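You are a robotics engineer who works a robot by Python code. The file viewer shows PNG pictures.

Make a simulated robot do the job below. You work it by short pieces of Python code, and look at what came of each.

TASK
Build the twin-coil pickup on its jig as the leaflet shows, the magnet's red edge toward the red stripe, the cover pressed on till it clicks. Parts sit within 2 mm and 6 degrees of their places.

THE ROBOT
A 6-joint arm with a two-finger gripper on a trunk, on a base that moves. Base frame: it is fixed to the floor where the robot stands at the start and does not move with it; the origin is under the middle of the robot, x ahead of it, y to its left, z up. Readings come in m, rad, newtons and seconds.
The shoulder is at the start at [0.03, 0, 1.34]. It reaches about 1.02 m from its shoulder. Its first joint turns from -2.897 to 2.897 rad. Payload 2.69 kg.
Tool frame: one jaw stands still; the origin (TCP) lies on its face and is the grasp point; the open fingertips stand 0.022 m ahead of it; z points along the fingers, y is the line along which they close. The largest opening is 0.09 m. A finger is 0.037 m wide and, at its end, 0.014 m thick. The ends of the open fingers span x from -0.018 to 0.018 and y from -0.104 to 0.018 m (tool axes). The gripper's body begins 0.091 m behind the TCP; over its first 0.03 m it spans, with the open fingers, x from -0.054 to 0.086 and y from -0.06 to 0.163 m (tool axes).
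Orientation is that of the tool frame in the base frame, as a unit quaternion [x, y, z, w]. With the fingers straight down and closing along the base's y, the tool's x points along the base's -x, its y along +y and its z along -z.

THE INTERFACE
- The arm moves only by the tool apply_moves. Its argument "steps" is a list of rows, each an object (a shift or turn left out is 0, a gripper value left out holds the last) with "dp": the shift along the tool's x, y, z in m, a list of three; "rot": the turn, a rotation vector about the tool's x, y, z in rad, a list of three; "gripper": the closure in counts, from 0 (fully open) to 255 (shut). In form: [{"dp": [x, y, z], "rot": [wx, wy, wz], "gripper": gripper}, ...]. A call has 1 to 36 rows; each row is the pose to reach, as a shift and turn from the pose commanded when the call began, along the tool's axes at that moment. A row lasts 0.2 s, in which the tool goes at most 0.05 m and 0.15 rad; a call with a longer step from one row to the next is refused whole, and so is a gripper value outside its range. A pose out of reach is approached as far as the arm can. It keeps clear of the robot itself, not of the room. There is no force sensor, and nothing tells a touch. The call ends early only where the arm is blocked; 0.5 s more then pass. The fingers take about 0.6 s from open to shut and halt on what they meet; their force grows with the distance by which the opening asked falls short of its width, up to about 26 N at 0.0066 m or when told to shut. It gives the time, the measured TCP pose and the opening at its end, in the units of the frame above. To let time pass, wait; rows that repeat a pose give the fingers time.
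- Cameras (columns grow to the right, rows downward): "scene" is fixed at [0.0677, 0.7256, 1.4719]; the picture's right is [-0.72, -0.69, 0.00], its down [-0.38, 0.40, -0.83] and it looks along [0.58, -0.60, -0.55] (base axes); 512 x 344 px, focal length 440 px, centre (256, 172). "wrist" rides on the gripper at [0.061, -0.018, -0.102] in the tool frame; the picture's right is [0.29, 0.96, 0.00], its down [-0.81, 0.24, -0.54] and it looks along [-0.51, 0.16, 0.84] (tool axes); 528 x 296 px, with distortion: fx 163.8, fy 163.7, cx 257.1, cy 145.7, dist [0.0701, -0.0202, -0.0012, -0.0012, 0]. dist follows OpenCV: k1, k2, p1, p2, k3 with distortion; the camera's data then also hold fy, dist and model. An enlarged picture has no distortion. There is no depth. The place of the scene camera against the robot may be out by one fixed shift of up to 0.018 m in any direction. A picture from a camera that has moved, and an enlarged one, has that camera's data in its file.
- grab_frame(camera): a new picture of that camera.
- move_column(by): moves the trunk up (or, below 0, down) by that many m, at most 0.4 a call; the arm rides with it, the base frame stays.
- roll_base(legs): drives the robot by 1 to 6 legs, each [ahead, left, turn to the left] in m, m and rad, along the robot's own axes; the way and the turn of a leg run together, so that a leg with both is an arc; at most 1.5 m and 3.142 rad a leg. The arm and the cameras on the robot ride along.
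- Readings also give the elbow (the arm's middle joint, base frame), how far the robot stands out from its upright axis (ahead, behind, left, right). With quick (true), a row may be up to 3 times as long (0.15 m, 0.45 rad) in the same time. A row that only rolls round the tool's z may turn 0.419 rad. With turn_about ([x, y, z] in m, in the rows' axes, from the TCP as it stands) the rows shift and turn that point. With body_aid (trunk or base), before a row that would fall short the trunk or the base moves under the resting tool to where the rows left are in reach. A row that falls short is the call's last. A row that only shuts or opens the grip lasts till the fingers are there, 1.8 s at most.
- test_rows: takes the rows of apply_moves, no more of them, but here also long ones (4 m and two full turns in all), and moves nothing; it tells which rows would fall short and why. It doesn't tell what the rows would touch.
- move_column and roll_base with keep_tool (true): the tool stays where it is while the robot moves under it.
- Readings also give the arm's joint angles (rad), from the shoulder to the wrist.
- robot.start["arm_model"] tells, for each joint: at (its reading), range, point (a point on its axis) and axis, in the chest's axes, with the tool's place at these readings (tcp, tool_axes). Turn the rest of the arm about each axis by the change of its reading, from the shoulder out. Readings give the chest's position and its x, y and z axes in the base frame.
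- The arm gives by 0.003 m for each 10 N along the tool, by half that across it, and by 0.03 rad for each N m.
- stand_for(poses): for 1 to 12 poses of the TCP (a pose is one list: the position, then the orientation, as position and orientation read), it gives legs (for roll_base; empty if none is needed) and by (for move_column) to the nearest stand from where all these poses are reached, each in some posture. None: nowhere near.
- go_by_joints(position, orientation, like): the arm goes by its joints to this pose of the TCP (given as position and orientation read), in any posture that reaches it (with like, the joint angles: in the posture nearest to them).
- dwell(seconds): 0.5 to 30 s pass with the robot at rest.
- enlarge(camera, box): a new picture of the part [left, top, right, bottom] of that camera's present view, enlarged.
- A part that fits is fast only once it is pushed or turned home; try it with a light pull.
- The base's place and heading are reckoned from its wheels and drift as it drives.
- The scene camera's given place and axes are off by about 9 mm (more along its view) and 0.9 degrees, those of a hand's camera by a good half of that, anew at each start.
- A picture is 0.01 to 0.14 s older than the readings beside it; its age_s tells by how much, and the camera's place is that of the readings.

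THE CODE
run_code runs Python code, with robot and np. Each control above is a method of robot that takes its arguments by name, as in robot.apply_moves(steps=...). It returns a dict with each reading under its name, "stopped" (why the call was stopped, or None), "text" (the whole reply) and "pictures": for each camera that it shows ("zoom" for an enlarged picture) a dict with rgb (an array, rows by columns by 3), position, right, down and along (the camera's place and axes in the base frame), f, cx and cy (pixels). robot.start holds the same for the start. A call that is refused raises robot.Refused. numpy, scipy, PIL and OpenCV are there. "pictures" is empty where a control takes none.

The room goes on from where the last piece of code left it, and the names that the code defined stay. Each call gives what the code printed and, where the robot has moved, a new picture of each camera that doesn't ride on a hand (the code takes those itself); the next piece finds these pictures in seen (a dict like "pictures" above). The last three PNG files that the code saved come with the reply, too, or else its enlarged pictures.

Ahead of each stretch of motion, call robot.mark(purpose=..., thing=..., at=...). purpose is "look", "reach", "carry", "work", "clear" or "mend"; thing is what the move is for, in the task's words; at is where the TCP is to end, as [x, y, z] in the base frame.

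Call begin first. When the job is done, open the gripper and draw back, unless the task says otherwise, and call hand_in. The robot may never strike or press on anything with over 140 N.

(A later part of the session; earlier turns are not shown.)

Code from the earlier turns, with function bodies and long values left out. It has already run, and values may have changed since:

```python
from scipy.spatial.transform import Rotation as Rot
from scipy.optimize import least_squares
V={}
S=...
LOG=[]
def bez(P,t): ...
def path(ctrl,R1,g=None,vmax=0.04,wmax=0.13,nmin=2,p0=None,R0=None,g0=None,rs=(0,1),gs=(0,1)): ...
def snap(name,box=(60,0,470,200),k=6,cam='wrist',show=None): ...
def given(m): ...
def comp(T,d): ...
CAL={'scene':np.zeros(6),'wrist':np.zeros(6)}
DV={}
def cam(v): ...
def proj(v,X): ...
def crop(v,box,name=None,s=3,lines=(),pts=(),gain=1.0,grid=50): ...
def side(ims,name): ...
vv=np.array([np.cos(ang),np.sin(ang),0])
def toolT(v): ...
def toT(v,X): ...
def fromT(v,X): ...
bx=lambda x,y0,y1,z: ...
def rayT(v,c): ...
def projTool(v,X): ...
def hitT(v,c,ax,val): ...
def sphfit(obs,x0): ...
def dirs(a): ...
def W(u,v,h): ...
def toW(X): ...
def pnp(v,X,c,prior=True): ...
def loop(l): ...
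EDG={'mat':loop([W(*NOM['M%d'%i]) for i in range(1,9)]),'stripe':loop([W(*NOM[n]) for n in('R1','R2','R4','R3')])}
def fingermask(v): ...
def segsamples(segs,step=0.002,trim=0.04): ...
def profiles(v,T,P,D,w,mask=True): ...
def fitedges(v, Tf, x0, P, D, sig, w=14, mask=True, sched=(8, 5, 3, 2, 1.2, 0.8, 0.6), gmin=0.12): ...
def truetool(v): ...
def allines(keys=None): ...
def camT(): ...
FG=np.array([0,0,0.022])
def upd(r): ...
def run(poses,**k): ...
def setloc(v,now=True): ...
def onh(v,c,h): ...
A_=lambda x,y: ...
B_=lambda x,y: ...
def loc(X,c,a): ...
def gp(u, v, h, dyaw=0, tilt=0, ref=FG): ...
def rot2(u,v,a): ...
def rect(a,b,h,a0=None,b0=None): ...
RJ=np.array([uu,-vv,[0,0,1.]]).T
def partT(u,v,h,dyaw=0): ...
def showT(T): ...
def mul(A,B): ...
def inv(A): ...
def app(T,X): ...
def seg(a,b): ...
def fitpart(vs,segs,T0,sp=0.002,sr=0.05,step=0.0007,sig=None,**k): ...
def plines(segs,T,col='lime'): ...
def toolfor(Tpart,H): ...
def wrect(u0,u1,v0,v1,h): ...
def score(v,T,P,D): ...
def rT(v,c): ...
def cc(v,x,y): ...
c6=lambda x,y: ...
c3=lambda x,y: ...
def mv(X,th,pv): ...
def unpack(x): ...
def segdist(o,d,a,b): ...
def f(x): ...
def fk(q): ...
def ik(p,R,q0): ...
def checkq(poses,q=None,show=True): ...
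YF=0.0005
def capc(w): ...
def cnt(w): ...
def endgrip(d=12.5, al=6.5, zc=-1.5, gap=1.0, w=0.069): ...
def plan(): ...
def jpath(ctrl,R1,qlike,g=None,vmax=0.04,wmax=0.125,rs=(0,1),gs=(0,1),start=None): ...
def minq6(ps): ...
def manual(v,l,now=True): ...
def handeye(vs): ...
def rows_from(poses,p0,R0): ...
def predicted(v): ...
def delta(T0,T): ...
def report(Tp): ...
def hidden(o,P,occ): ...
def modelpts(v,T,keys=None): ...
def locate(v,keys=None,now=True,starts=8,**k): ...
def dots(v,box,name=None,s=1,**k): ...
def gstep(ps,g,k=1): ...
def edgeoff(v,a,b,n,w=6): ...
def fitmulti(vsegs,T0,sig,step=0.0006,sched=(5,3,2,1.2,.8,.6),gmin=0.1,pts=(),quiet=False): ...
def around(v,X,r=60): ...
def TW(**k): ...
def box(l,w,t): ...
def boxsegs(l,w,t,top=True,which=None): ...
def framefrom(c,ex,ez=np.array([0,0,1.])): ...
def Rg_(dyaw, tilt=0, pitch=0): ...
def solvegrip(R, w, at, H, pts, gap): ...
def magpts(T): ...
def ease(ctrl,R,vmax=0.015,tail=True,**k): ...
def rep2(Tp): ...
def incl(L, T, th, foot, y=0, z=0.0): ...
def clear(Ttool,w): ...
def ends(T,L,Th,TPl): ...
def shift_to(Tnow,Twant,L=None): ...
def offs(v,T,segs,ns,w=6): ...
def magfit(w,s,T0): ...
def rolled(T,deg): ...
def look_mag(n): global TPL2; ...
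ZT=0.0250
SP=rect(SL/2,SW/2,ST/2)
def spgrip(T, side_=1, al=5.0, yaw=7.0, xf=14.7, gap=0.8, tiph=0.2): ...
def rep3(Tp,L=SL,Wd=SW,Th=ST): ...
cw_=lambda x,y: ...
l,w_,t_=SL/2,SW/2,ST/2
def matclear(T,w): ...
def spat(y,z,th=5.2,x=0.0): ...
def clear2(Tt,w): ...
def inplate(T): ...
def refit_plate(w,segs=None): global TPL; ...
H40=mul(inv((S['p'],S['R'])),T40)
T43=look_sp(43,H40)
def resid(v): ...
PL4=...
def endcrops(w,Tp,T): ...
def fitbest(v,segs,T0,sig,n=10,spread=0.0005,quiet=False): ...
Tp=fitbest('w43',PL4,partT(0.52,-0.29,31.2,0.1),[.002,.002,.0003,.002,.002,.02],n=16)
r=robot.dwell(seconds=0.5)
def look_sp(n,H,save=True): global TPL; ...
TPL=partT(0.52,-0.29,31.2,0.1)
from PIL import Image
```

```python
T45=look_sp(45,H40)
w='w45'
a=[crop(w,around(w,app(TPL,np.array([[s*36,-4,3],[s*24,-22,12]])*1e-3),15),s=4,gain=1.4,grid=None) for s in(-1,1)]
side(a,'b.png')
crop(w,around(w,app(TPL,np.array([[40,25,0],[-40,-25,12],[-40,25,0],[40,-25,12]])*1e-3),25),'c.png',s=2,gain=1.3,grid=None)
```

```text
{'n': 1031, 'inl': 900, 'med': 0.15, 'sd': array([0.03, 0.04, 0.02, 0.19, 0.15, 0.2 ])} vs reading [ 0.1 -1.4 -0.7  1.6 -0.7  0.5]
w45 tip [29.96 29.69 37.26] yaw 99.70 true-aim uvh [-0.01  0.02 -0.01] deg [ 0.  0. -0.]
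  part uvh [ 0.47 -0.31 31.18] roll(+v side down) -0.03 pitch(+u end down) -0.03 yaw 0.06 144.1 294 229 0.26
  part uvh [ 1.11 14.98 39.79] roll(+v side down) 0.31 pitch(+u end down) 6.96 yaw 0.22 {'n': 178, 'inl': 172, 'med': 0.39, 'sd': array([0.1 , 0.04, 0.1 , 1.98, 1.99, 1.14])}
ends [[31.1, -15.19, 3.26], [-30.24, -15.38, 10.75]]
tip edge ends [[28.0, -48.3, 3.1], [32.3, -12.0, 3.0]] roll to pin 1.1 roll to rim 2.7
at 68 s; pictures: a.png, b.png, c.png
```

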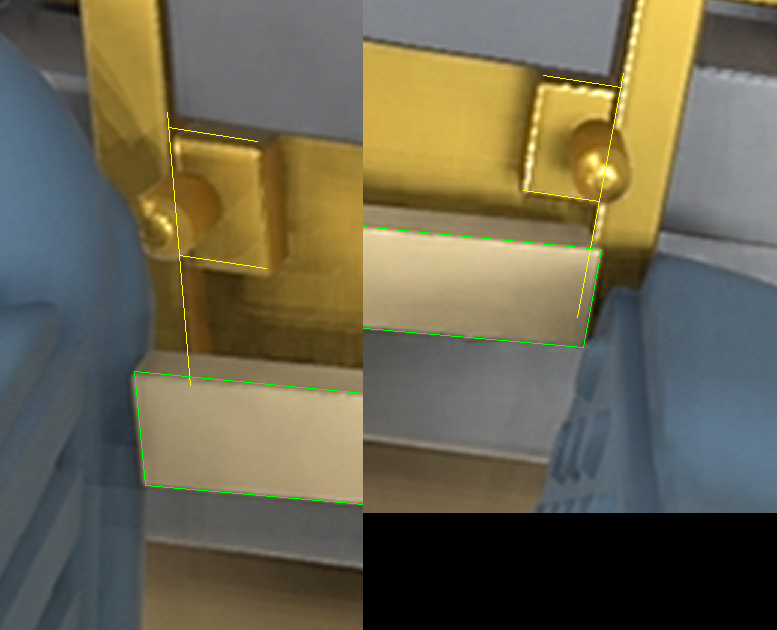

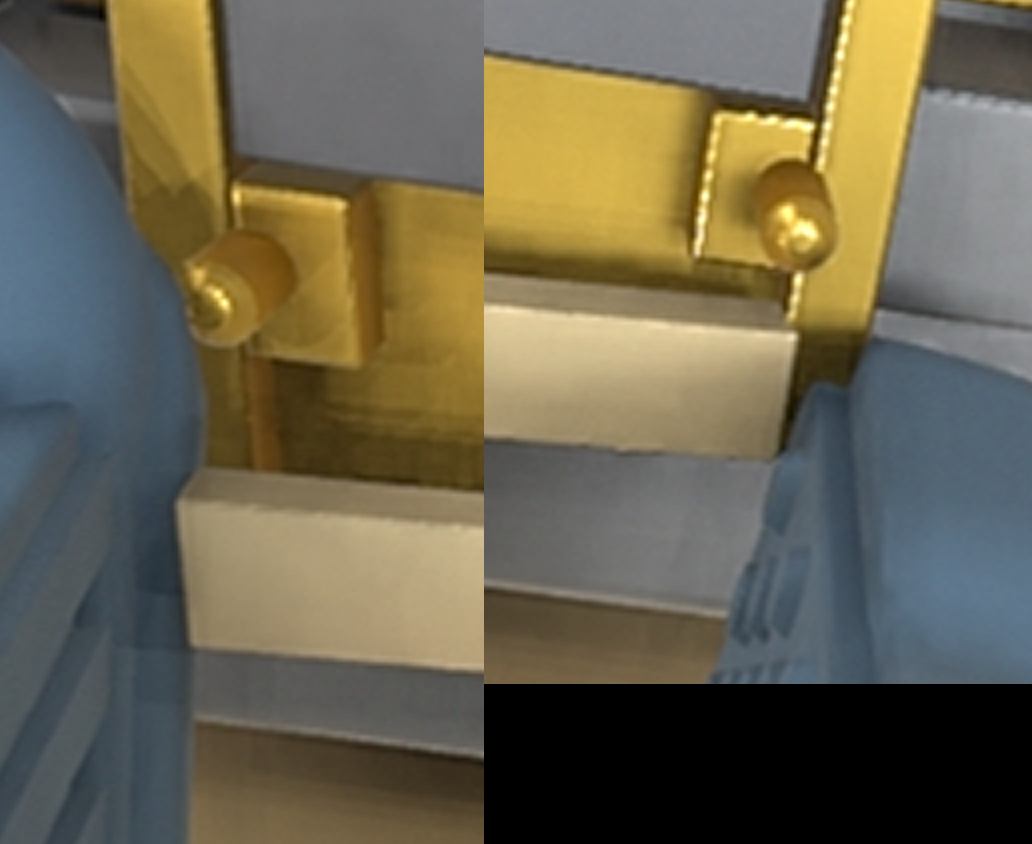

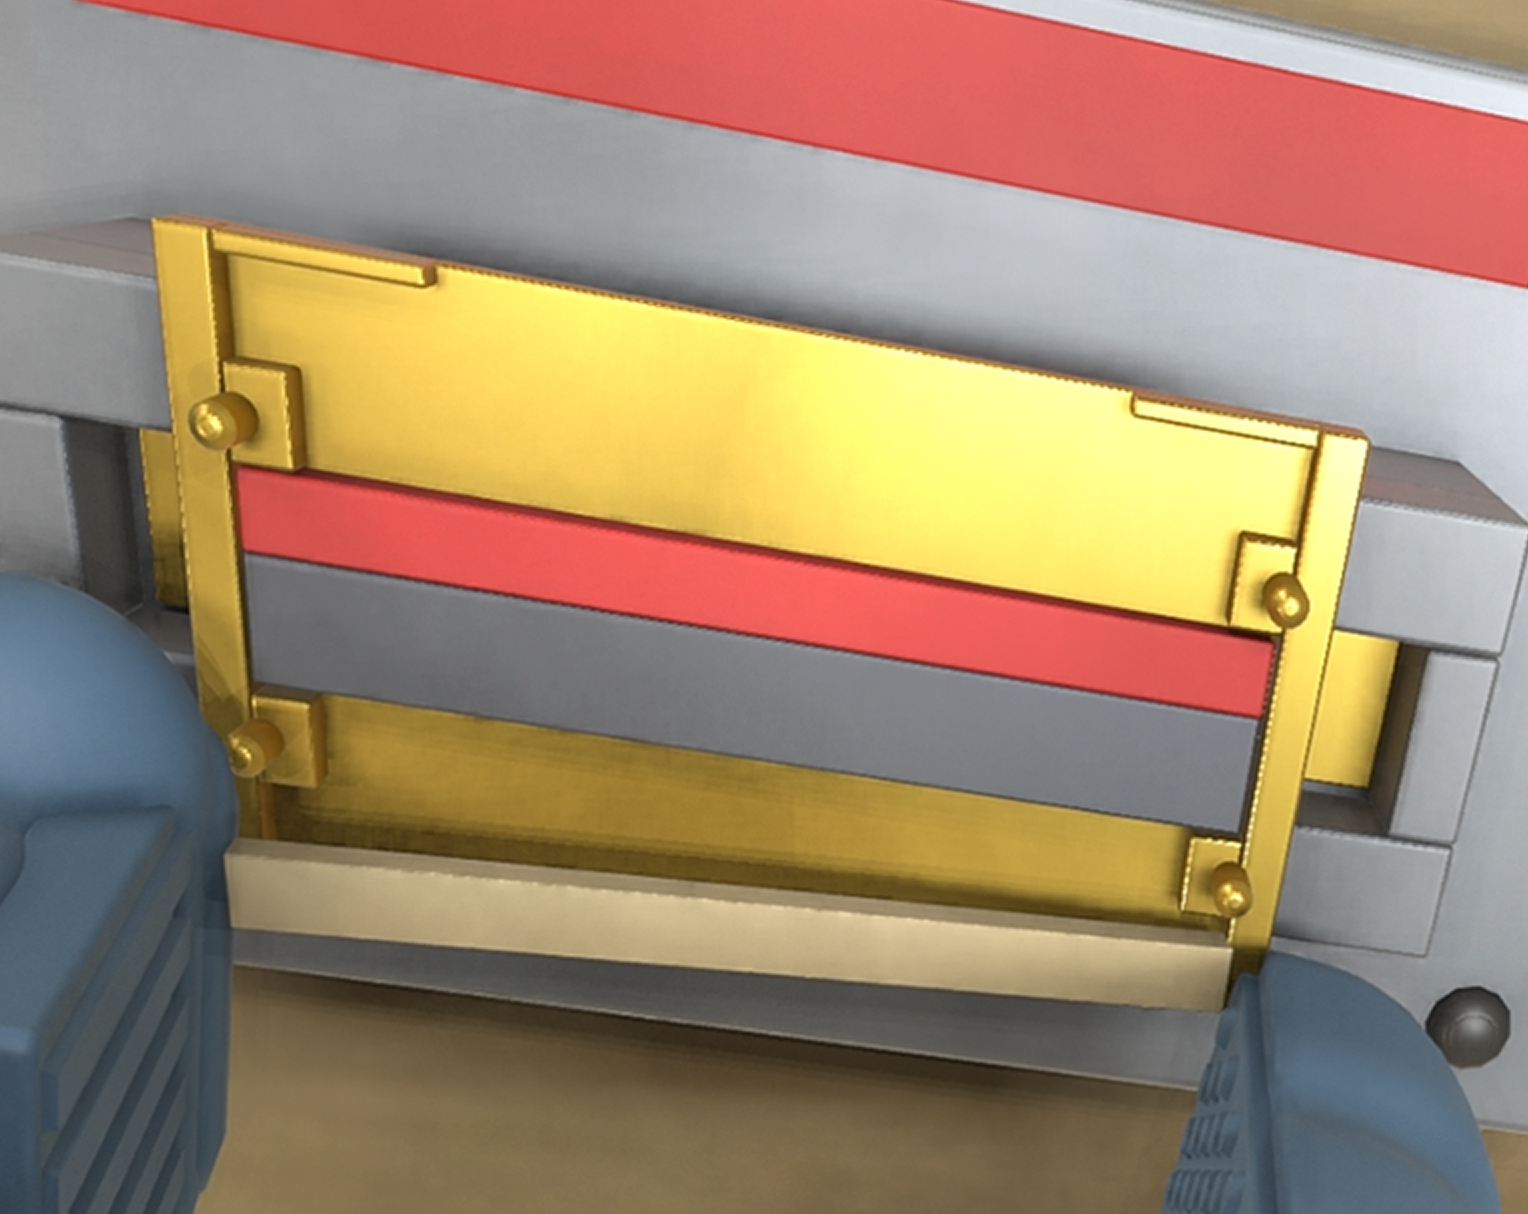

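```python
p=S['p']-0.00045*vv+np.array([0,0,0.0002])
robot.mark(purpose='carry',thing='spacer',at=[float(x) for x in p])
run([(p,S['R'],None)])
T46=look_sp(46,H40)
```

```text
t 68.4 rows 1 tip [29.96 29.24 37.46] yaw 99.70 read-aim mm [0.  0.3 2.8] deg [-0.   -0.07  0.06] w 0.0611 g 84 stopped None
   {'n': 1030, 'inl': 900, 'med': 0.16, 'sd': array([0.03, 0.04, 0.02, 0.19, 0.15, 0.21])} vs reading [ 0.1 -1.2 -0.6  2.5 -0.7  0.8]
w46 tip [29.97 29.67 37.26] yaw 99.70 true-aim uvh [ 0.01  0.43 -0.2 ] deg [-0. -0.  0.]
  part uvh [ 0.48 -0.33 31.18] roll(+v side down) -0.02 pitch(+u end down) -0.03 yaw 0.07 144.0 294 231 0.27
  part uvh [ 1.11 14.96 39.8 ] roll(+v side down) 0.30 pitch(+u end down) 6.97 yaw 0.22 {'n': 178, 'inl': 172, 'med': 0.39, 'sd': array([0.1 , 0.04, 0.1 , 1.98, 1.99, 1.14])}
ends [[31.1, -15.19, 3.26], [-30.25, -15.38, 10.76]]
tip edge ends [[28.0, -48.3, 3.2], [32.3, -12.0, 3.0]] roll to pin 1.1 roll to rim 2.7
at 68 s; pictures: scene, a.png
```

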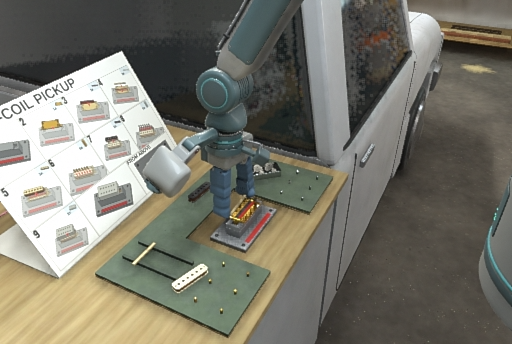

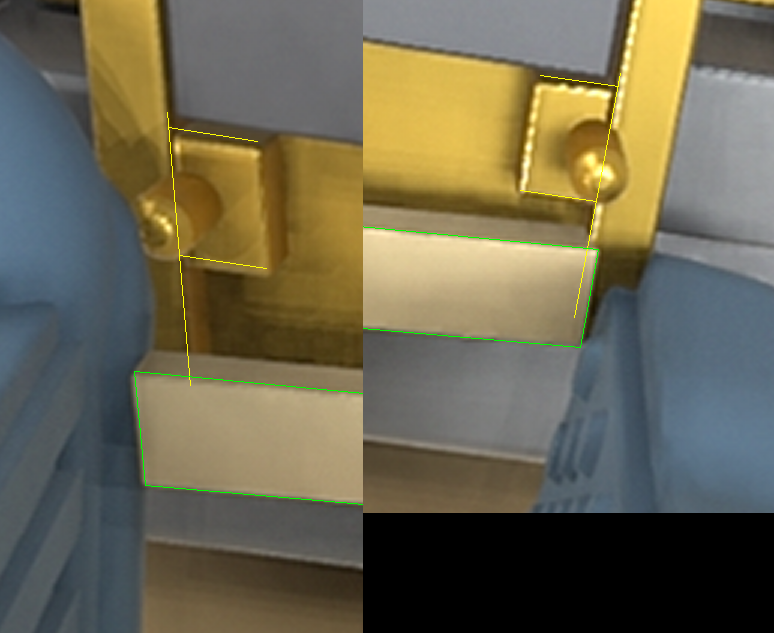

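```python
for t,p,R,mp,w_ in LOG[-8:]: print(t,np.round(toW(p+R@FG),2),np.round(toW(mp),2),w_)
for k in ['w40','w41','w42','w43','w44','w45','w46']:
    m=V[k];print(k,np.round(toW(m['p']+m['R']@FG),2),np.round(toW(m['p_aim']+m['R_aim']@FG),2),np.round(m['q'],4))
print(S['r']['text'])
```

```text
60.5 [-195.56  146.15    3.71] [-198.25  149.83   28.04] 0.0611
61.4 [-195.56  146.15   13.71] [-197.56  147.84   38.14] 0.0611
65.3 [28.74 28.9  44.23] [26.4  30.84 68.24] 0.0611
66.0 [28.95 28.92 38.17] [27.65 29.44 61.64] 0.0611
66.8 [28.98 28.83 38.25] [26.79 30.22 62.14] 0.0611
67.4 [29.83 29.   37.69] [28.56 29.18 62.24] 0.0611
67.6 [29.67 29.05 37.28] [28.56 29.18 62.24] 0.0611
68.4 [29.96 29.24 37.46] [28.69 29.11 62.24] 0.0611
w40 [29.01 29.17 38.18] [28.98 28.83 38.25] [-0.428  1.1    0.     1.515  0.195  0.501  0.086]
w41 [29.57 29.35 37.28] [29.83 29.   37.69] [-0.44   1.103  0.     1.504  0.133  0.511  0.155]
w42 [29.94 29.69 37.29] [29.67 29.05 37.28] [-0.442  1.103  0.     1.504  0.134  0.51   0.154]
w43 [29.95 29.67 37.29] [29.94 29.69 37.29] [-0.442  1.103  0.     1.504  0.134  0.51   0.154]
w44 [29.97 29.66 37.26] [29.95 29.67 37.29] [-0.44   1.103  0.     1.504  0.134  0.51   0.154]
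w45 [29.96 29.69 37.26] [29.97 29.66 37.26] [-0.44   1.103  0.     1.504  0.134  0.51   0.154]
w46 [29.97 29.67 37.26] [29.96 29.24 37.46] [-0.442  1.103  0.     1.506  0.134  0.508  0.154]
time: 68.4
position: [0.5779, 0.2756, 0.9451]
orientation: [-0.085, 0.996, 0.035, -0.001]
gripper_width: 0.0611
joint angles: [-0.442, 1.103, 0.0, 1.506, 0.134, 0.508, 0.154]
elbow: [0.3734, 0.1607, 1.4865]
joints allow a turn about the tool's z of: [2.793, -3.142]
trunk travel left (down, up): [-0.408, 0.132]
robot x, y, heading: [-0.0015, 0.0031, -0.002]
stands out: [0.64, 0.27, 0.443, 0.27]
chest position: [0.0048, 0.0022, 1.3393]
chest axes: [[1.0, 0.0, -0.0037], [0.0, 1.0, -0.0014], [0.0037, 0.0014, 1.0]]
at 68 s; pictures: none, as the robot has not moved
```

```python
p=S['p']-0.0001*vv+np.array([0,0,0.0007])
robot.mark(purpose='carry',thing='spacer',at=[float(x) for x in p])
run([(p,S['R'],None)])
T47=look_sp(47,H40)
```

```text
t 68.9 rows 1 tip [29.97 29.57 37.96] yaw 99.70 read-aim mm [-0.9  1.3  1.6] deg [-0.1  -0.19  0.16] w 0.0611 g 84 stopped None
   {'n': 1031, 'inl': 904, 'med': 0.15, 'sd': array([0.03, 0.04, 0.02, 0.19, 0.15, 0.2 ])} vs reading [ 0.  -1.4 -0.4  0.2 -0.4 -0.6]
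w47 tip [30.18 28.97 37.45] yaw 99.82 true-aim uvh [ 0.21 -0.59 -0.5 ] deg [-0.03 -0.05  0.11]
  part uvh [ 0.48 -0.4  31.17] roll(+v side down) -0.02 pitch(+u end down) -0.03 yaw -0.07 143.0 293 225 0.27
  part uvh [ 1.27 14.31 40.02] roll(+v side down) 0.27 pitch(+u end down) 7.02 yaw 0.33 {'n': 180, 'inl': 174, 'med': 0.39, 'sd': array([0.08, 0.04, 0.1 , 1.98, 1.99, 1.14])}
ends [[31.27, -14.49, 3.45], [-30.06, -14.93, 11.0]]
tip edge ends [[28.3, -47.6, 3.4], [32.5, -11.3, 3.2]] roll to pin 1.1 roll to rim 2.8
at 69 s; pictures: scene, a.png
```

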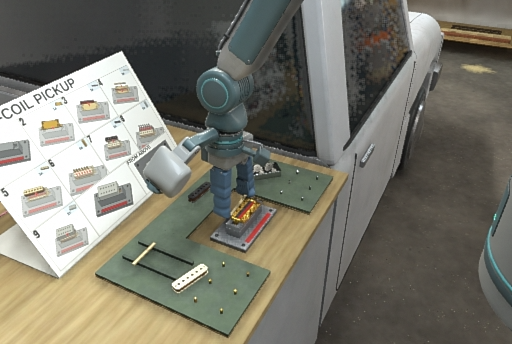

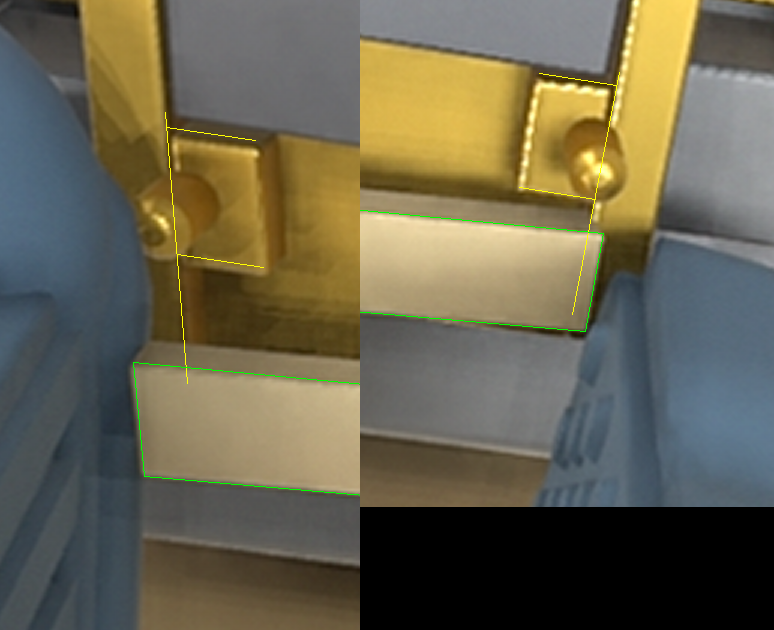

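```python
robot.mark(purpose='clear',thing='spacer',at=[float(x) for x in S['p']])
run([(S['p'],S['R'],cnt(0.068))])
HELD=[]
w='w48';snap(w,(40,0,440,200));locate(w,starts=6)
TsA=mul(TPL,(np.array([0,-14.7,1.6])*1e-3,np.eye(3)))
crop(w,around(w,app(TPL,np.array([[40,25,0],[-40,-25,12],[-40,25,0],[40,-25,12]])*1e-3),25),'c.png',s=2,gain=1.3,grid=None,lines=plines(SP,TsA))
```

```text
t 69.7 rows 1 tip [30.18 28.97 37.45] yaw 99.82 read-aim mm [1.7 0.6 1.7] deg [-0.07 -0.04  0.05] w 0.0679 g 61 stopped None
   {'n': 1047, 'inl': 911, 'med': 0.15, 'sd': array([0.03, 0.03, 0.02, 0.18, 0.15, 0.2 ])} vs reading [ 0.9 -1.2 -0.3  1.1  0.4  0.8]
w48 tip [31.03 28.62 37.28] yaw 99.82 true-aim uvh [ 0.85 -0.36 -0.18] deg [ 0.11 -0.07  0.01]
at 70 s; pictures: scene, c.png
```

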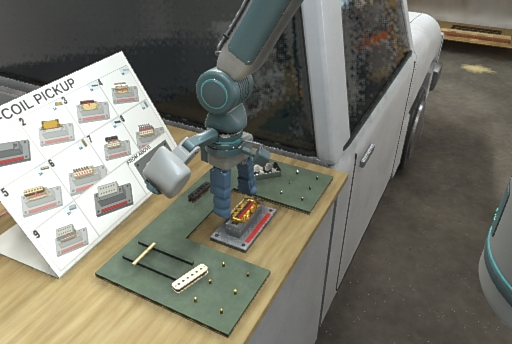

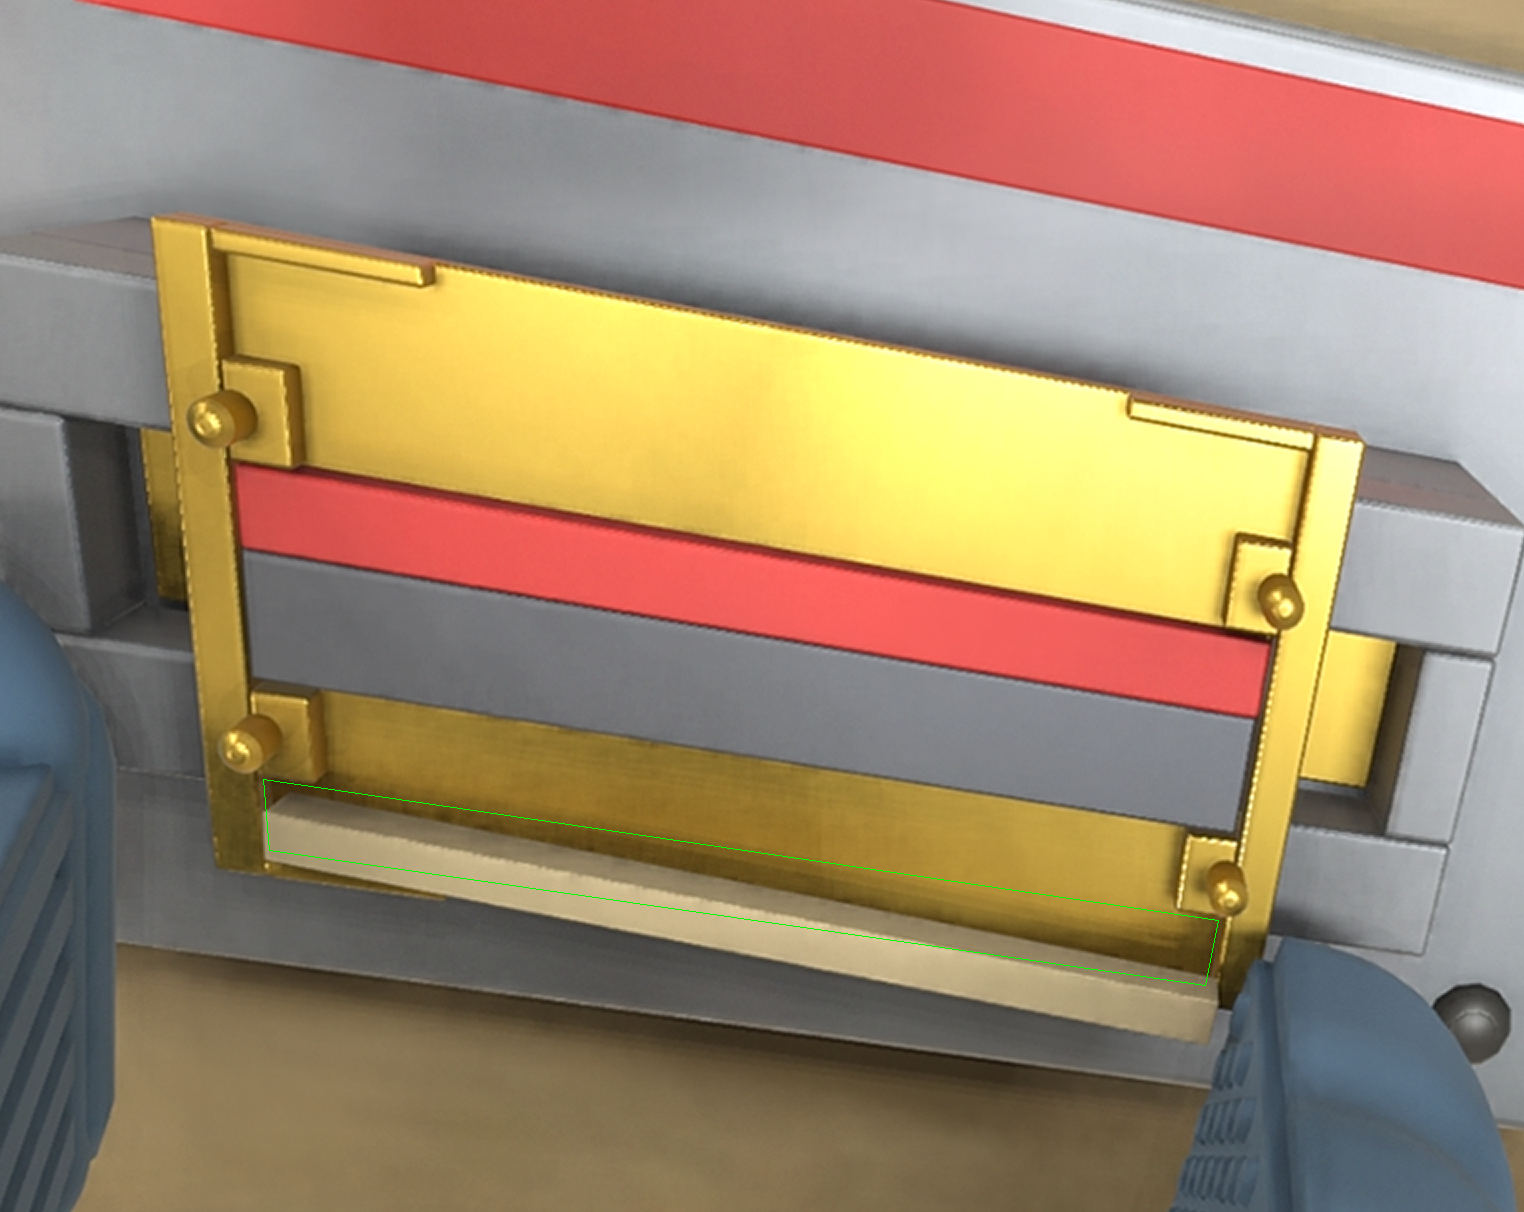

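```python
snap('s48',(200,175,285,232),cam='scene')
w='w48'
a=[crop(w,around(w,app(TPL,np.array([[s*36,-8,3],[s*22,-24,6]])*1e-3),15),s=5,gain=1.6,grid=10) for s in(-1,1)]
side(a,'b.png')
crop('s48',around('s48',app(TPL,box(80,50,20)),20),'c.png',s=4,gain=1.3)
```

```text
at 70 s; pictures: b.png, c.png
```

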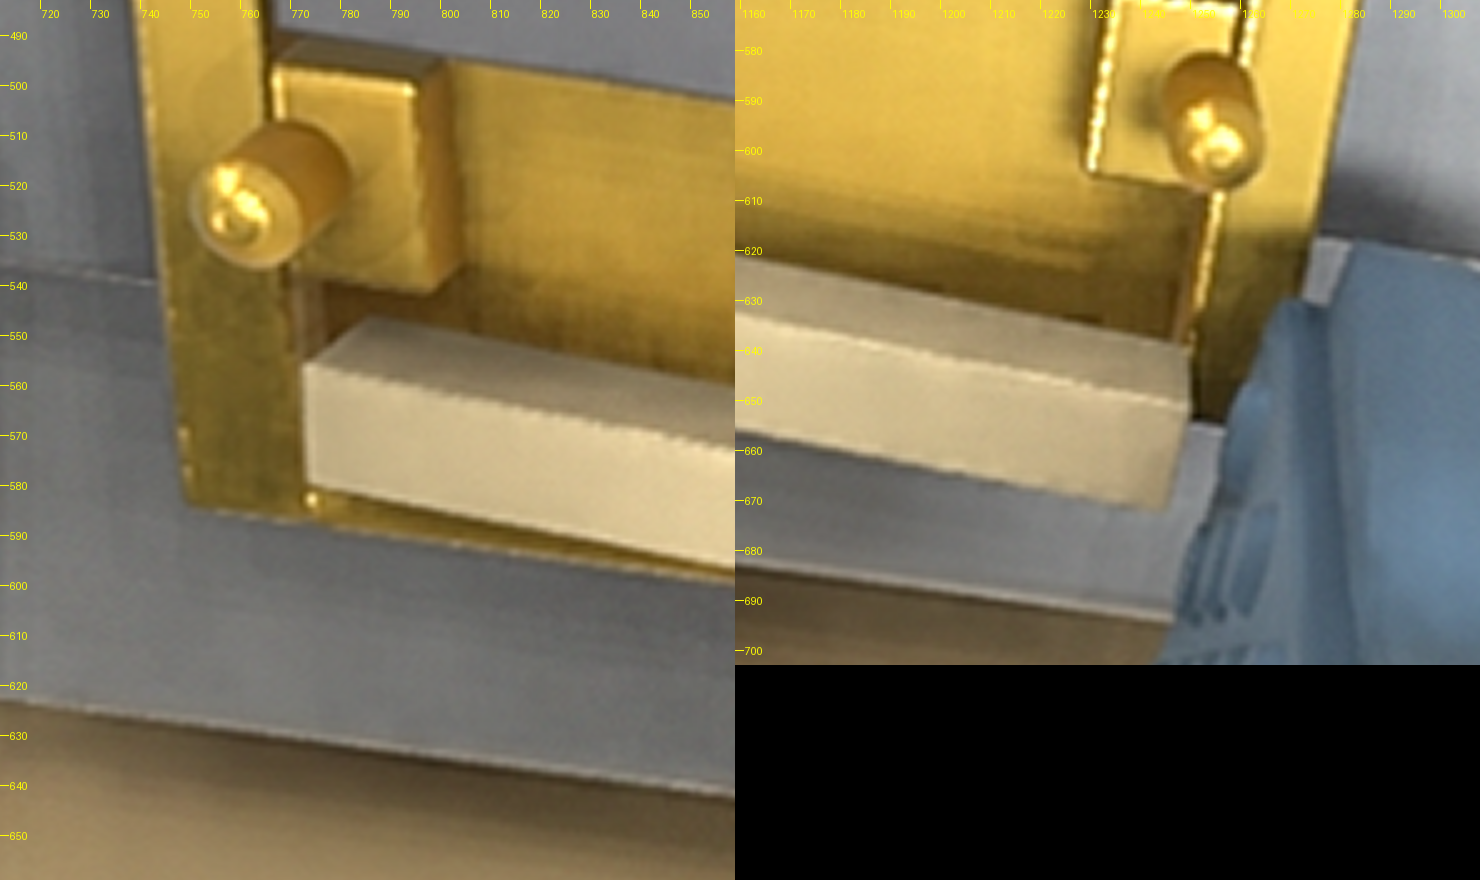

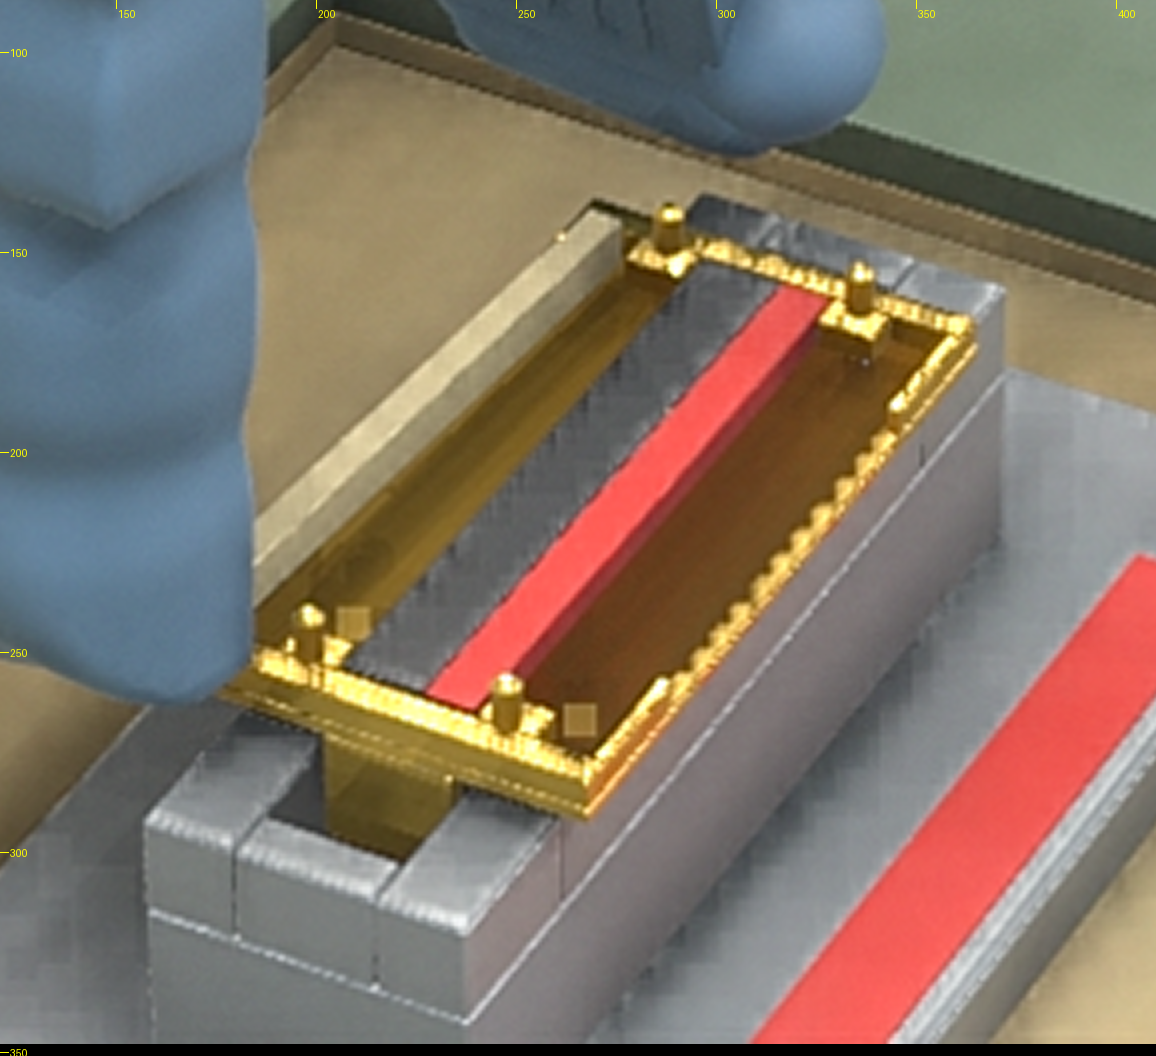

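```python
w='w48'
Tp=fitbest(w,PL4,TPL,[.002,.002,.0003,.002,.002,.02]);TPL=partT(*toW(Tp[0])[:2],31.2,np.degrees(Rot.from_matrix(RJ.T@Tp[1]).as_rotvec())[2])
# standing box: width(y) 3.2, height(z) 4.7
pts=[((-30.9,1.6,2.35),(772.5,555.5)),((-30.9,-1.6,2.35),(773.5,579.8)),((-30.9,1.6,-2.35),(785.5,546.2)),((30.9,1.6,2.35),(1250,652)),((30.9,-1.6,2.35),(1245.5,672)),((30.9,1.6,-2.35),(1249.3,639))]
T0=mul(TPL,(np.array([0,-16.5,3.8])*1e-3,np.eye(3)))
def ff(x): return np.concatenate([proj(w,app(comp(T0,x),np.array(X)*1e-3))-c for X,c in pts])
r=least_squares(ff,np.zeros(6),x_scale=1e-3);Ts=comp(T0,r.x);print(showT(Ts),np.round(r.fun,1))
print(np.round(app(mul(inv(TPL),Ts),box(61.8,3.2,4.7))*1e3,2))
BS=rect(30.9,1.6,2.35)+[seg((-30.9,1.6,-2.35),(30.9,1.6,-2.35))]
Ts2=fitmulti([(w,BS)],Ts,[.001,.001,.001,.1,.02,.02],sched=(2,1.2,.8,.6))
print(np.round(app(mul(inv(TPL),Ts2),box(61.8,3.2,4.7))*1e3,2))
crop('s48',around('s48',app(TPL,box(80,50,20)),20),'c.png',s=4,gain=1.3,lines=plines(BS,Ts2)+plines(PL4,TPL,'red'))
```

```text
part uvh [ 0.47 -0.39 31.13] roll(+v side down) 0.01 pitch(+u end down) -0.03 yaw -0.07 156.8 314 245 0.27
uvh [ 0.98 16.29 35.32] roll(+v side down) -1.70 pitch(+u end down) -1.78 yaw -2.73 [ 0.1  0.1 -0.4  0.4  0.4 -0.5  0.5 -0.9 -0.2  0.9 -0.4  0. ]
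[[ 31.38 -16.43   7.4 ]
 [ 31.53 -16.57   2.71]
 [ 31.23 -19.63   7.5 ]
 [ 31.38 -19.77   2.8 ]
 [-30.32 -13.59   5.44]
 [-30.18 -13.73   0.74]
 [-30.47 -16.78   5.53]
 [-30.33 -16.93   0.83]]
  part uvh [ 0.87 16.4  34.99] roll(+v side down) -1.74 pitch(+u end down) -1.78 yaw -2.73 [('w48', 319, 317, 0.08)]
[[ 31.28 -16.53   7.07]
 [ 31.42 -16.68   2.37]
 [ 31.13 -19.73   7.16]
 [ 31.27 -19.87   2.47]
 [-30.43 -13.7    5.11]
 [-30.29 -13.85   0.42]
 [-30.58 -16.9    5.21]
 [-30.44 -17.04   0.51]]
at 70 s; pictures: c.png
```

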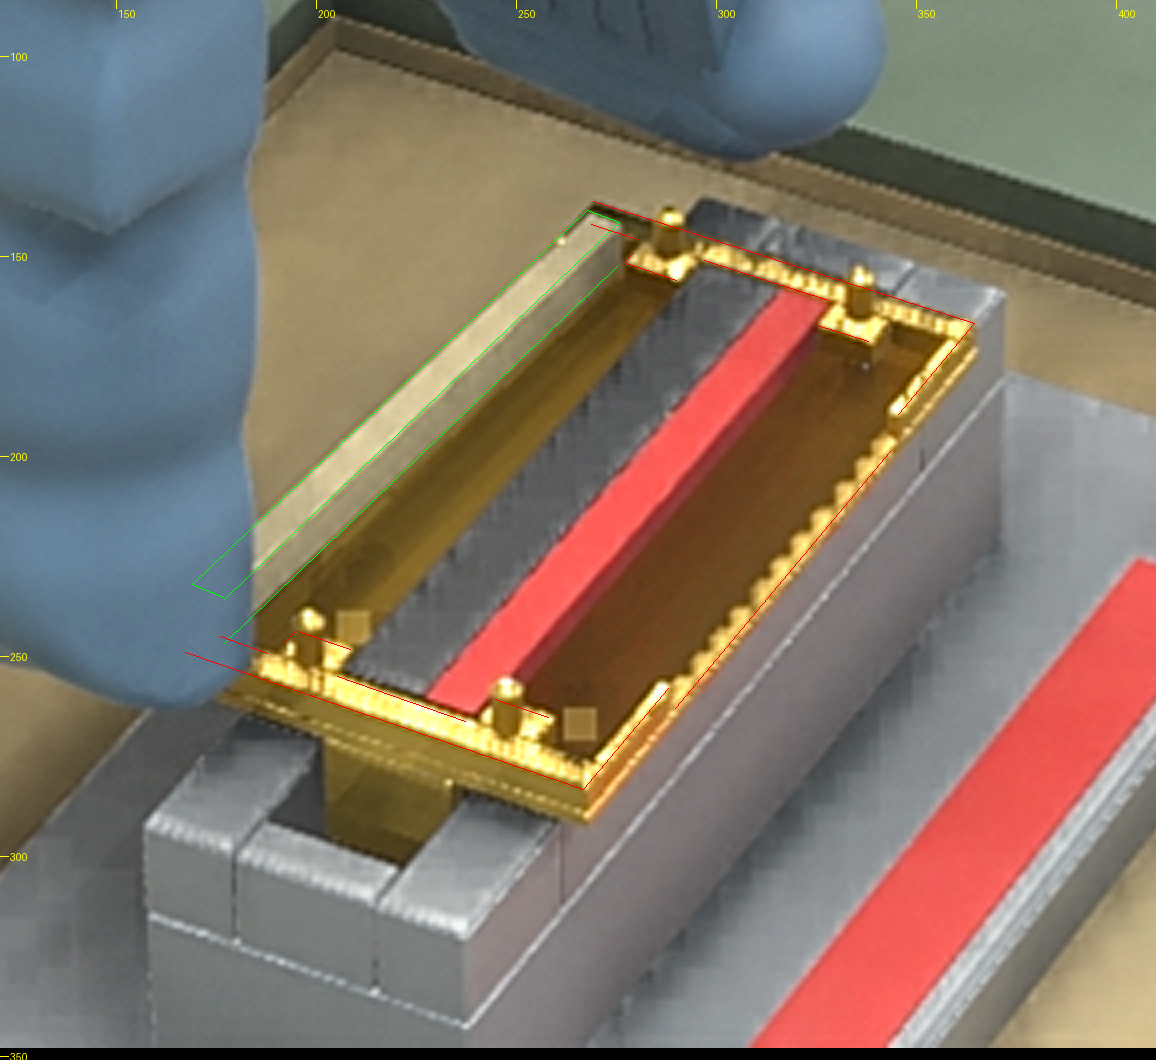

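```python
def fixscene(s,Tp=None,extra=()):
    Tp=TPL if Tp is None else Tp
    MG=[seg((-30.5,6.25,3.2),(30.5,6.25,3.2)),seg((-30.5,-6.25,3.2),(30.5,-6.25,3.2))]
    sg=[(app(Tp,a),app(Tp,b)) for a,b in [seg((34.5,-12,3),(34.5,18.5,3)),seg((-34.5,-18.5,3),(-34.5,18.5,3)),seg((-19,18.5,0),(19,18.5,0))]]+list(extra)
    T0=comp(given(V[s]),CAL['scene']);P,D=segsamples(sg,0.0007)
    x,info=fitedges(s,lambda d:comp(T0,d),np.zeros(6),P,D,np.r_[[0.002]*3,[0.0001]*3],mask=False,sched=(2,1.2,.8,.6));print(np.round(x*1e3,2),info);return x
print(EDG.keys(), 's48' in DV, [k for k in DV if k[0]=='s'])
pins=np.array([[a*30.75,b*9.2,7.4] for a in(1,-1) for b in(1,-1)])*1e-3
im1=crop('s48',(240,120,320,180),s=10,gain=1.2,lines=plines(BS,Ts2),pts=app(TPL,pins),grid=10)
im2=crop('s48',(175,185,255,275),s=10,gain=1.2,lines=plines(BS,Ts2),pts=app(TPL,pins),grid=10)
side([im1,im2],'b.png')
w='w48'
crop(w,around(w,app(TPL,np.array([[-36,20,3],[-16,4,0]])*1e-3),15),'c.png',s=5,gain=1.0,grid=10)
```

```text
dict_keys(['mat', 'stripe']) False []
at 70 s; pictures: b.png, c.png
```

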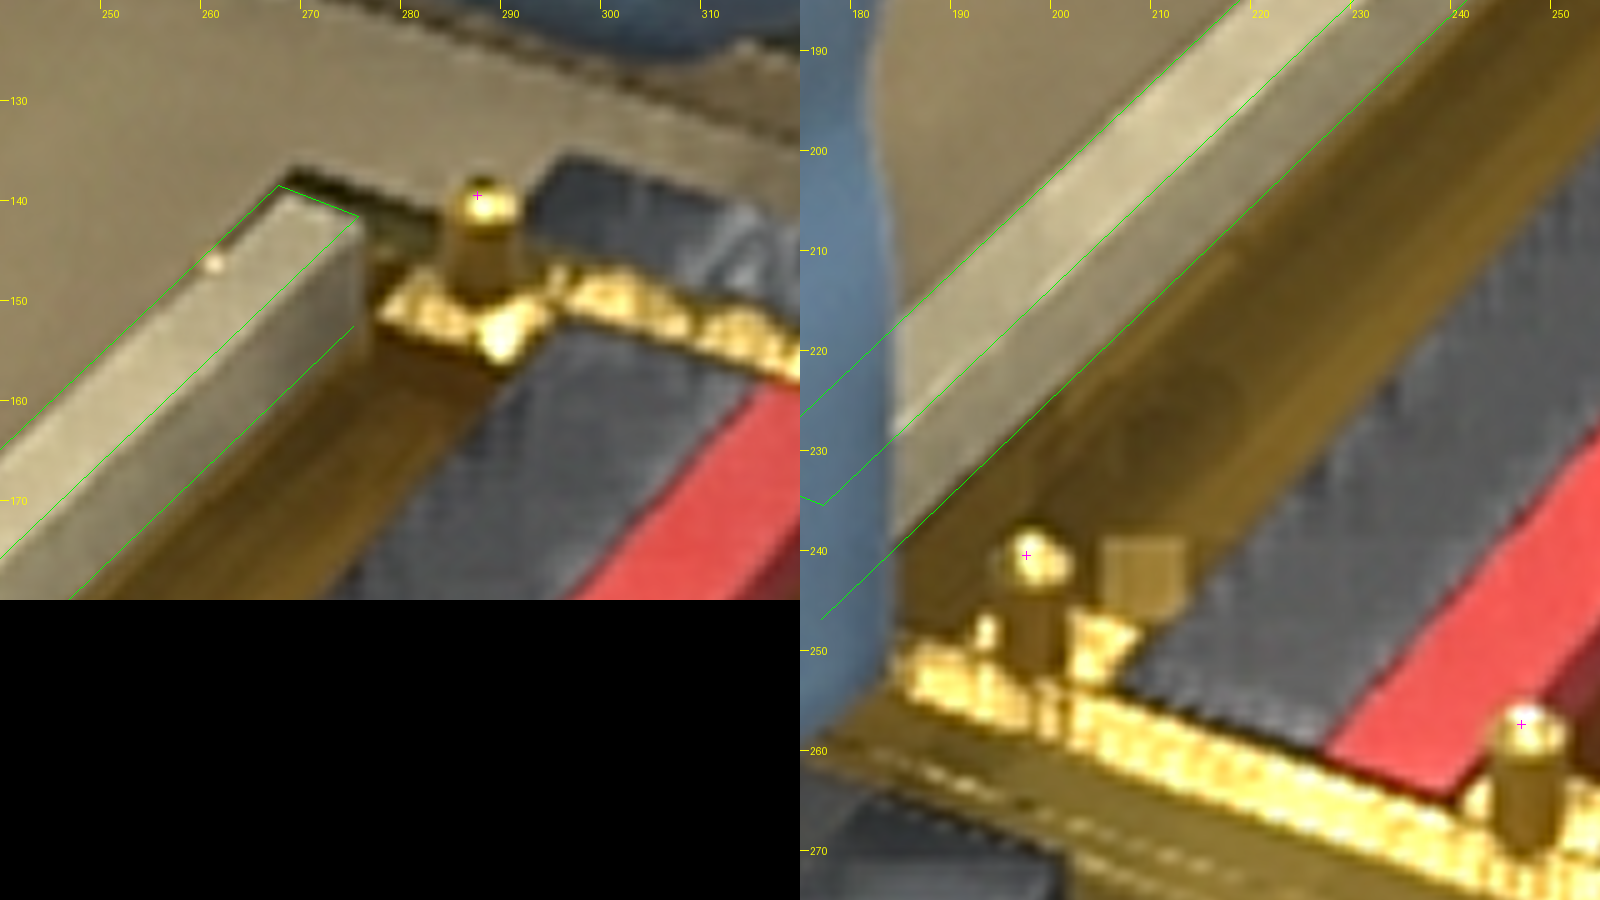

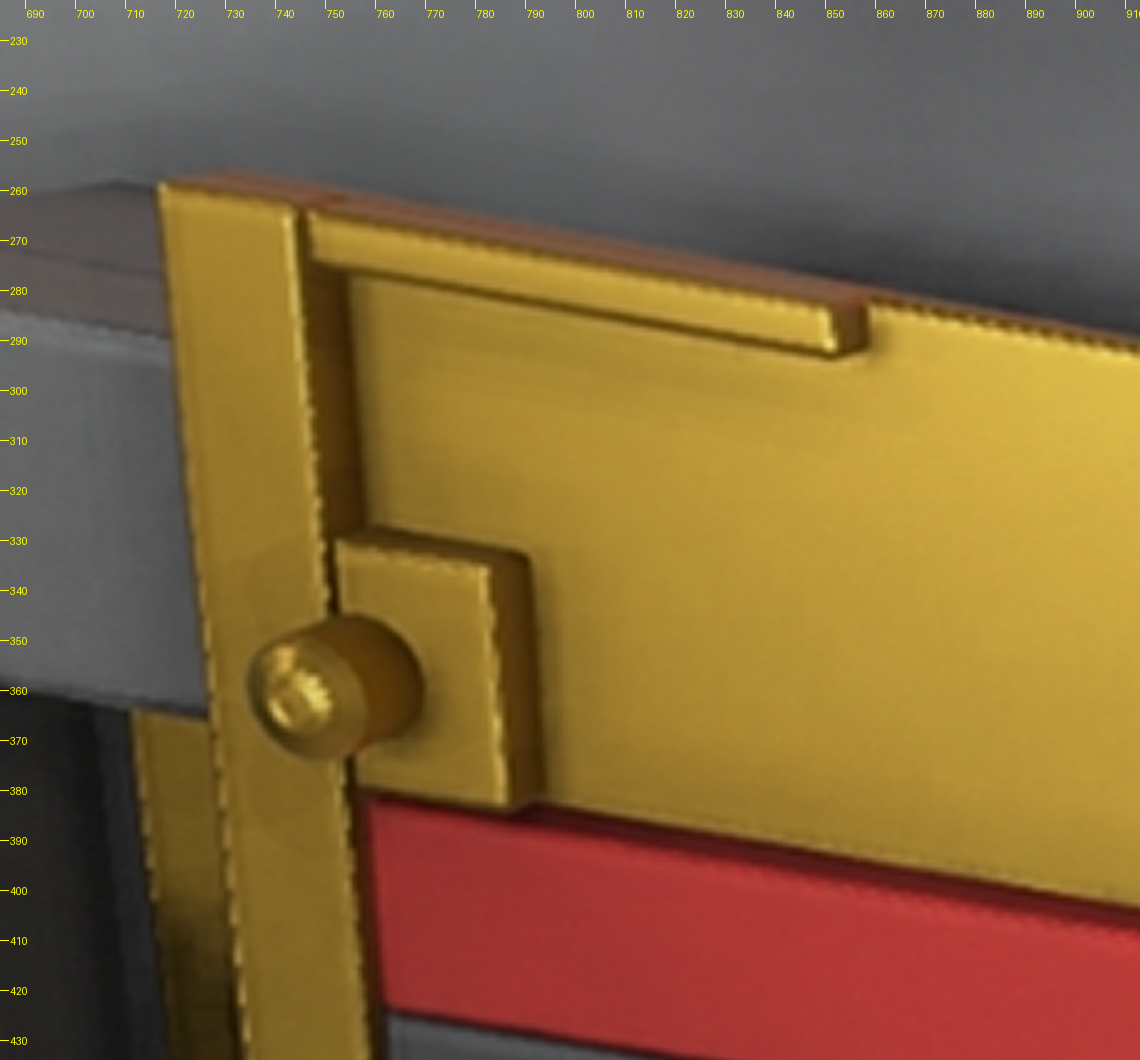

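```python
TIP=np.array([0,YF,ZT])
def pl(x,y,z): return app(TPL,np.array([x,y,z])*1e-3)
def tipat(x,y,z,R): return pl(x,y,z)-R@TIP
def tipnow(): return np.round(app(mul(inv(TPL),(S['p'],S['R'])),np.array([[-0.015,YF,ZT],[0.015,YF,ZT]]))*1e3,2).tolist()
R1=Rg_(-0.5,1.0)
p1=tipat(8,-24,6.0,R1)
ps=path([S['p']+[0,0,0.022],p1+[0,0,0.022]+0.004*vv,p1],R1,vmax=0.012,wmax=0.14,rs=(0.15,0.8))
a=ps[-2][0];print(len(ps),minq6(ps))
for p,R,g in ps:
    H=mul(inv(TPL),(p,R));print(np.round(app(H,np.array([[-0.0183,YF,ZT],[0.0183,YF,ZT],capc(0.068)]))*1e3,1).tolist())
```

```text
30 0.5150336119616901
[[29.2, -47.2, 3.7], [33.4, -10.9, 3.7], [-46.2, -20.1, 16.2]]
[[29.2, -47.2, 4.4], [33.4, -10.9, 4.3], [-46.2, -20.1, 16.8]]
[[29.1, -47.2, 5.1], [33.3, -10.9, 5.0], [-46.3, -20.1, 17.5]]
[[29.1, -47.2, 5.9], [33.3, -10.9, 5.8], [-46.3, -20.1, 18.3]]
[[29.0, -47.2, 6.8], [33.2, -10.9, 6.8], [-46.4, -20.1, 19.3]]
[[28.8, -47.2, 7.9], [33.0, -10.9, 7.9], [-46.6, -20.1, 20.4]]
[[28.6, -47.2, 9.2], [32.8, -10.9, 9.1], [-46.8, -20.1, 21.6]]
[[29.3, -47.2, 10.6], [31.4, -10.7, 10.5], [-47.5, -24.3, 23.1]]
[[30.5, -47.1, 12.2], [29.1, -10.5, 12.0], [-48.1, -31.7, 24.9]]
[[31.7, -46.7, 13.9], [26.4, -10.5, 13.7], [-48.1, -39.8, 26.8]]
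[[32.7, -46.1, 15.7], [23.3, -10.8, 15.4], [-47.3, -48.4, 28.8]]
[[33.5, -45.2, 17.4], [19.8, -11.3, 17.0], [-45.5, -57.4, 30.8]]
[[34.0, -44.0, 19.0], [15.9, -12.1, 18.6], [-42.8, -66.3, 32.7]]
[[34.0, -42.4, 20.3], [11.8, -13.3, 19.9], [-39.0, -74.8, 34.4]]
[[33.5, -40.4, 21.1], [7.6, -14.7, 20.7], [-34.3, -82.5, 35.6]]
[[32.7, -38.2, 21.3], [3.4, -16.3, 20.9], [-28.7, -89.2, 36.1]]
[[31.6, -35.8, 20.8], [-0.4, -18.0, 20.4], [-22.3, -94.5, 35.9]]
[[30.5, -33.3, 19.6], [-3.5, -19.8, 19.3], [-15.3, -98.5, 35.1]]
[[29.5, -30.8, 18.1], [-5.9, -21.6, 17.9], [-7.8, -101.1, 34.0]]
[[28.6, -28.4, 16.5], [-7.6, -23.4, 16.4], [-0.2, -102.5, 32.6]]
[[27.8, -26.2, 14.8], [-8.7, -25.1, 14.8], [7.1, -102.9, 31.2]]
[[27.3, -25.5, 13.3], [-9.3, -25.2, 13.3], [8.4, -102.6, 29.7]]
[[26.9, -25.2, 11.9], [-9.7, -25.0, 11.9], [8.0, -102.4, 28.3]]
[[26.7, -25.0, 10.7], [-9.9, -24.7, 10.7], [7.8, -102.2, 27.1]]
[[26.5, -24.8, 9.6], [-10.1, -24.5, 9.6], [7.6, -102.0, 26.0]]
[[26.4, -24.6, 8.7], [-10.2, -24.4, 8.7], [7.5, -101.8, 25.1]]
[[26.4, -24.5, 7.9], [-10.2, -24.2, 7.9], [7.5, -101.6, 24.3]]
[[26.3, -24.4, 7.2], [-10.3, -24.1, 7.2], [7.4, -101.5, 23.6]]
[[26.3, -24.2, 6.6], [-10.3, -24.0, 6.6], [7.4, -101.4, 23.0]]
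[[26.3, -24.1, 6.0], [-10.3, -23.9, 6.0], [7.4, -101.3, 22.4]]
at 70 s; pictures: none, as the robot has not moved
```

```python
def path2(ctrl,R1,g=None,vmax=0.04,wmax=0.14,rs=(0,1),gs=(0,1),p0=None,R0=None,g0=None,ends=(0.45,0.3),ref=TIP):
    # Bezier of the fingertip; ctrl are tool positions (for R1); rows spaced by the larger of way and turn
    p0=S['p'] if p0 is None else p0;R0=S['R'] if R0 is None else R0;g0=S['g'] if g0 is None else g0
    P=[p0+R0@ref]+[np.array(c)+R1@ref for c in ctrl];ts=np.linspace(0,1,301);pts=np.array([bez(P,t) for t in ts])
    L=np.r_[0,np.cumsum(np.linalg.norm(np.diff(pts,axis=0),axis=1))]+ts*1e-9;s=L/L[-1]
    rv=Rot.from_matrix(R0.T@R1).as_rotvec();f=np.clip((s-rs[0])/(rs[1]-rs[0]),0,1)
    c=np.r_[0,np.cumsum(np.maximum(np.diff(L)/vmax,np.diff(f)*np.linalg.norm(rv)/wmax))]
    n=2
    while True:
        w=np.ones(n);w[0]=ends[0];w[-1]=ends[1]
        if n>3: w[-2]=(1+ends[1])/2+0.1
        if w.sum()>=c[-1]: break
        n+=1
    out=[]
    for cc_ in np.cumsum(w)/w.sum()*c[-1]:
        t=np.array([np.interp(cc_,c,pts[:,k]) for k in range(3)]);R=R0@Rot.from_rotvec(rv*np.interp(cc_,c,f)).as_matrix()
        fg=np.clip((np.interp(cc_,c,s)-gs[0])/(gs[1]-gs[0]),0,1)
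        out.append((t-R@ref,R,None if g is None else g0+(g-g0)*fg))
    return out
def tooltip_for(t,R): return t-R@TIP
t0=S['p']+S['R']@TIP
ps=path2([tooltip_for(t0+[0,0,0.022],R1),p1+[0,0,0.022]+0.004*vv,p1],R1,vmax=0.009,wmax=0.14,rs=(0.12,0.82))
print(len(ps))
robot.mark(purpose='mend',thing='spacer',at=[float(x) for x in p1])
run(ps)
w='w49';snap(w,(40,0,440,200));locate(w,starts=6);print(tipnow())
crop(w,around(w,app(TPL,box(80,60,20)),25),'c.png',s=2,gain=1.3,grid=None,lines=plines(BS,Ts2)+plines(PL4,TPL,'red'))
```

```text
15
t 73.1 rows 15 tip [ 8.44 24.18 40.19] yaw 195.97 read-aim mm [3.2 0.  3.1] deg [ 0.14  0.   -0.12] w 0.0679 g 61 stopped None
   {'n': 534, 'inl': 511, 'med': 0.09, 'sd': array([0.06, 0.07, 0.02, 0.33, 0.23, 0.25])} vs reading [ 0.1  0.9 -0.5 -1.1 -0.6 -0.6]
w49 tip [ 7.44 25.93 41.58] yaw 195.89 true-aim uvh [-1.    1.75  1.39] deg [ 0.02  0.14 -0.08]
[[22.01, -25.88, 7.42], [-7.99, -25.62, 7.35]]
at 73 s; pictures: scene, c.png
```

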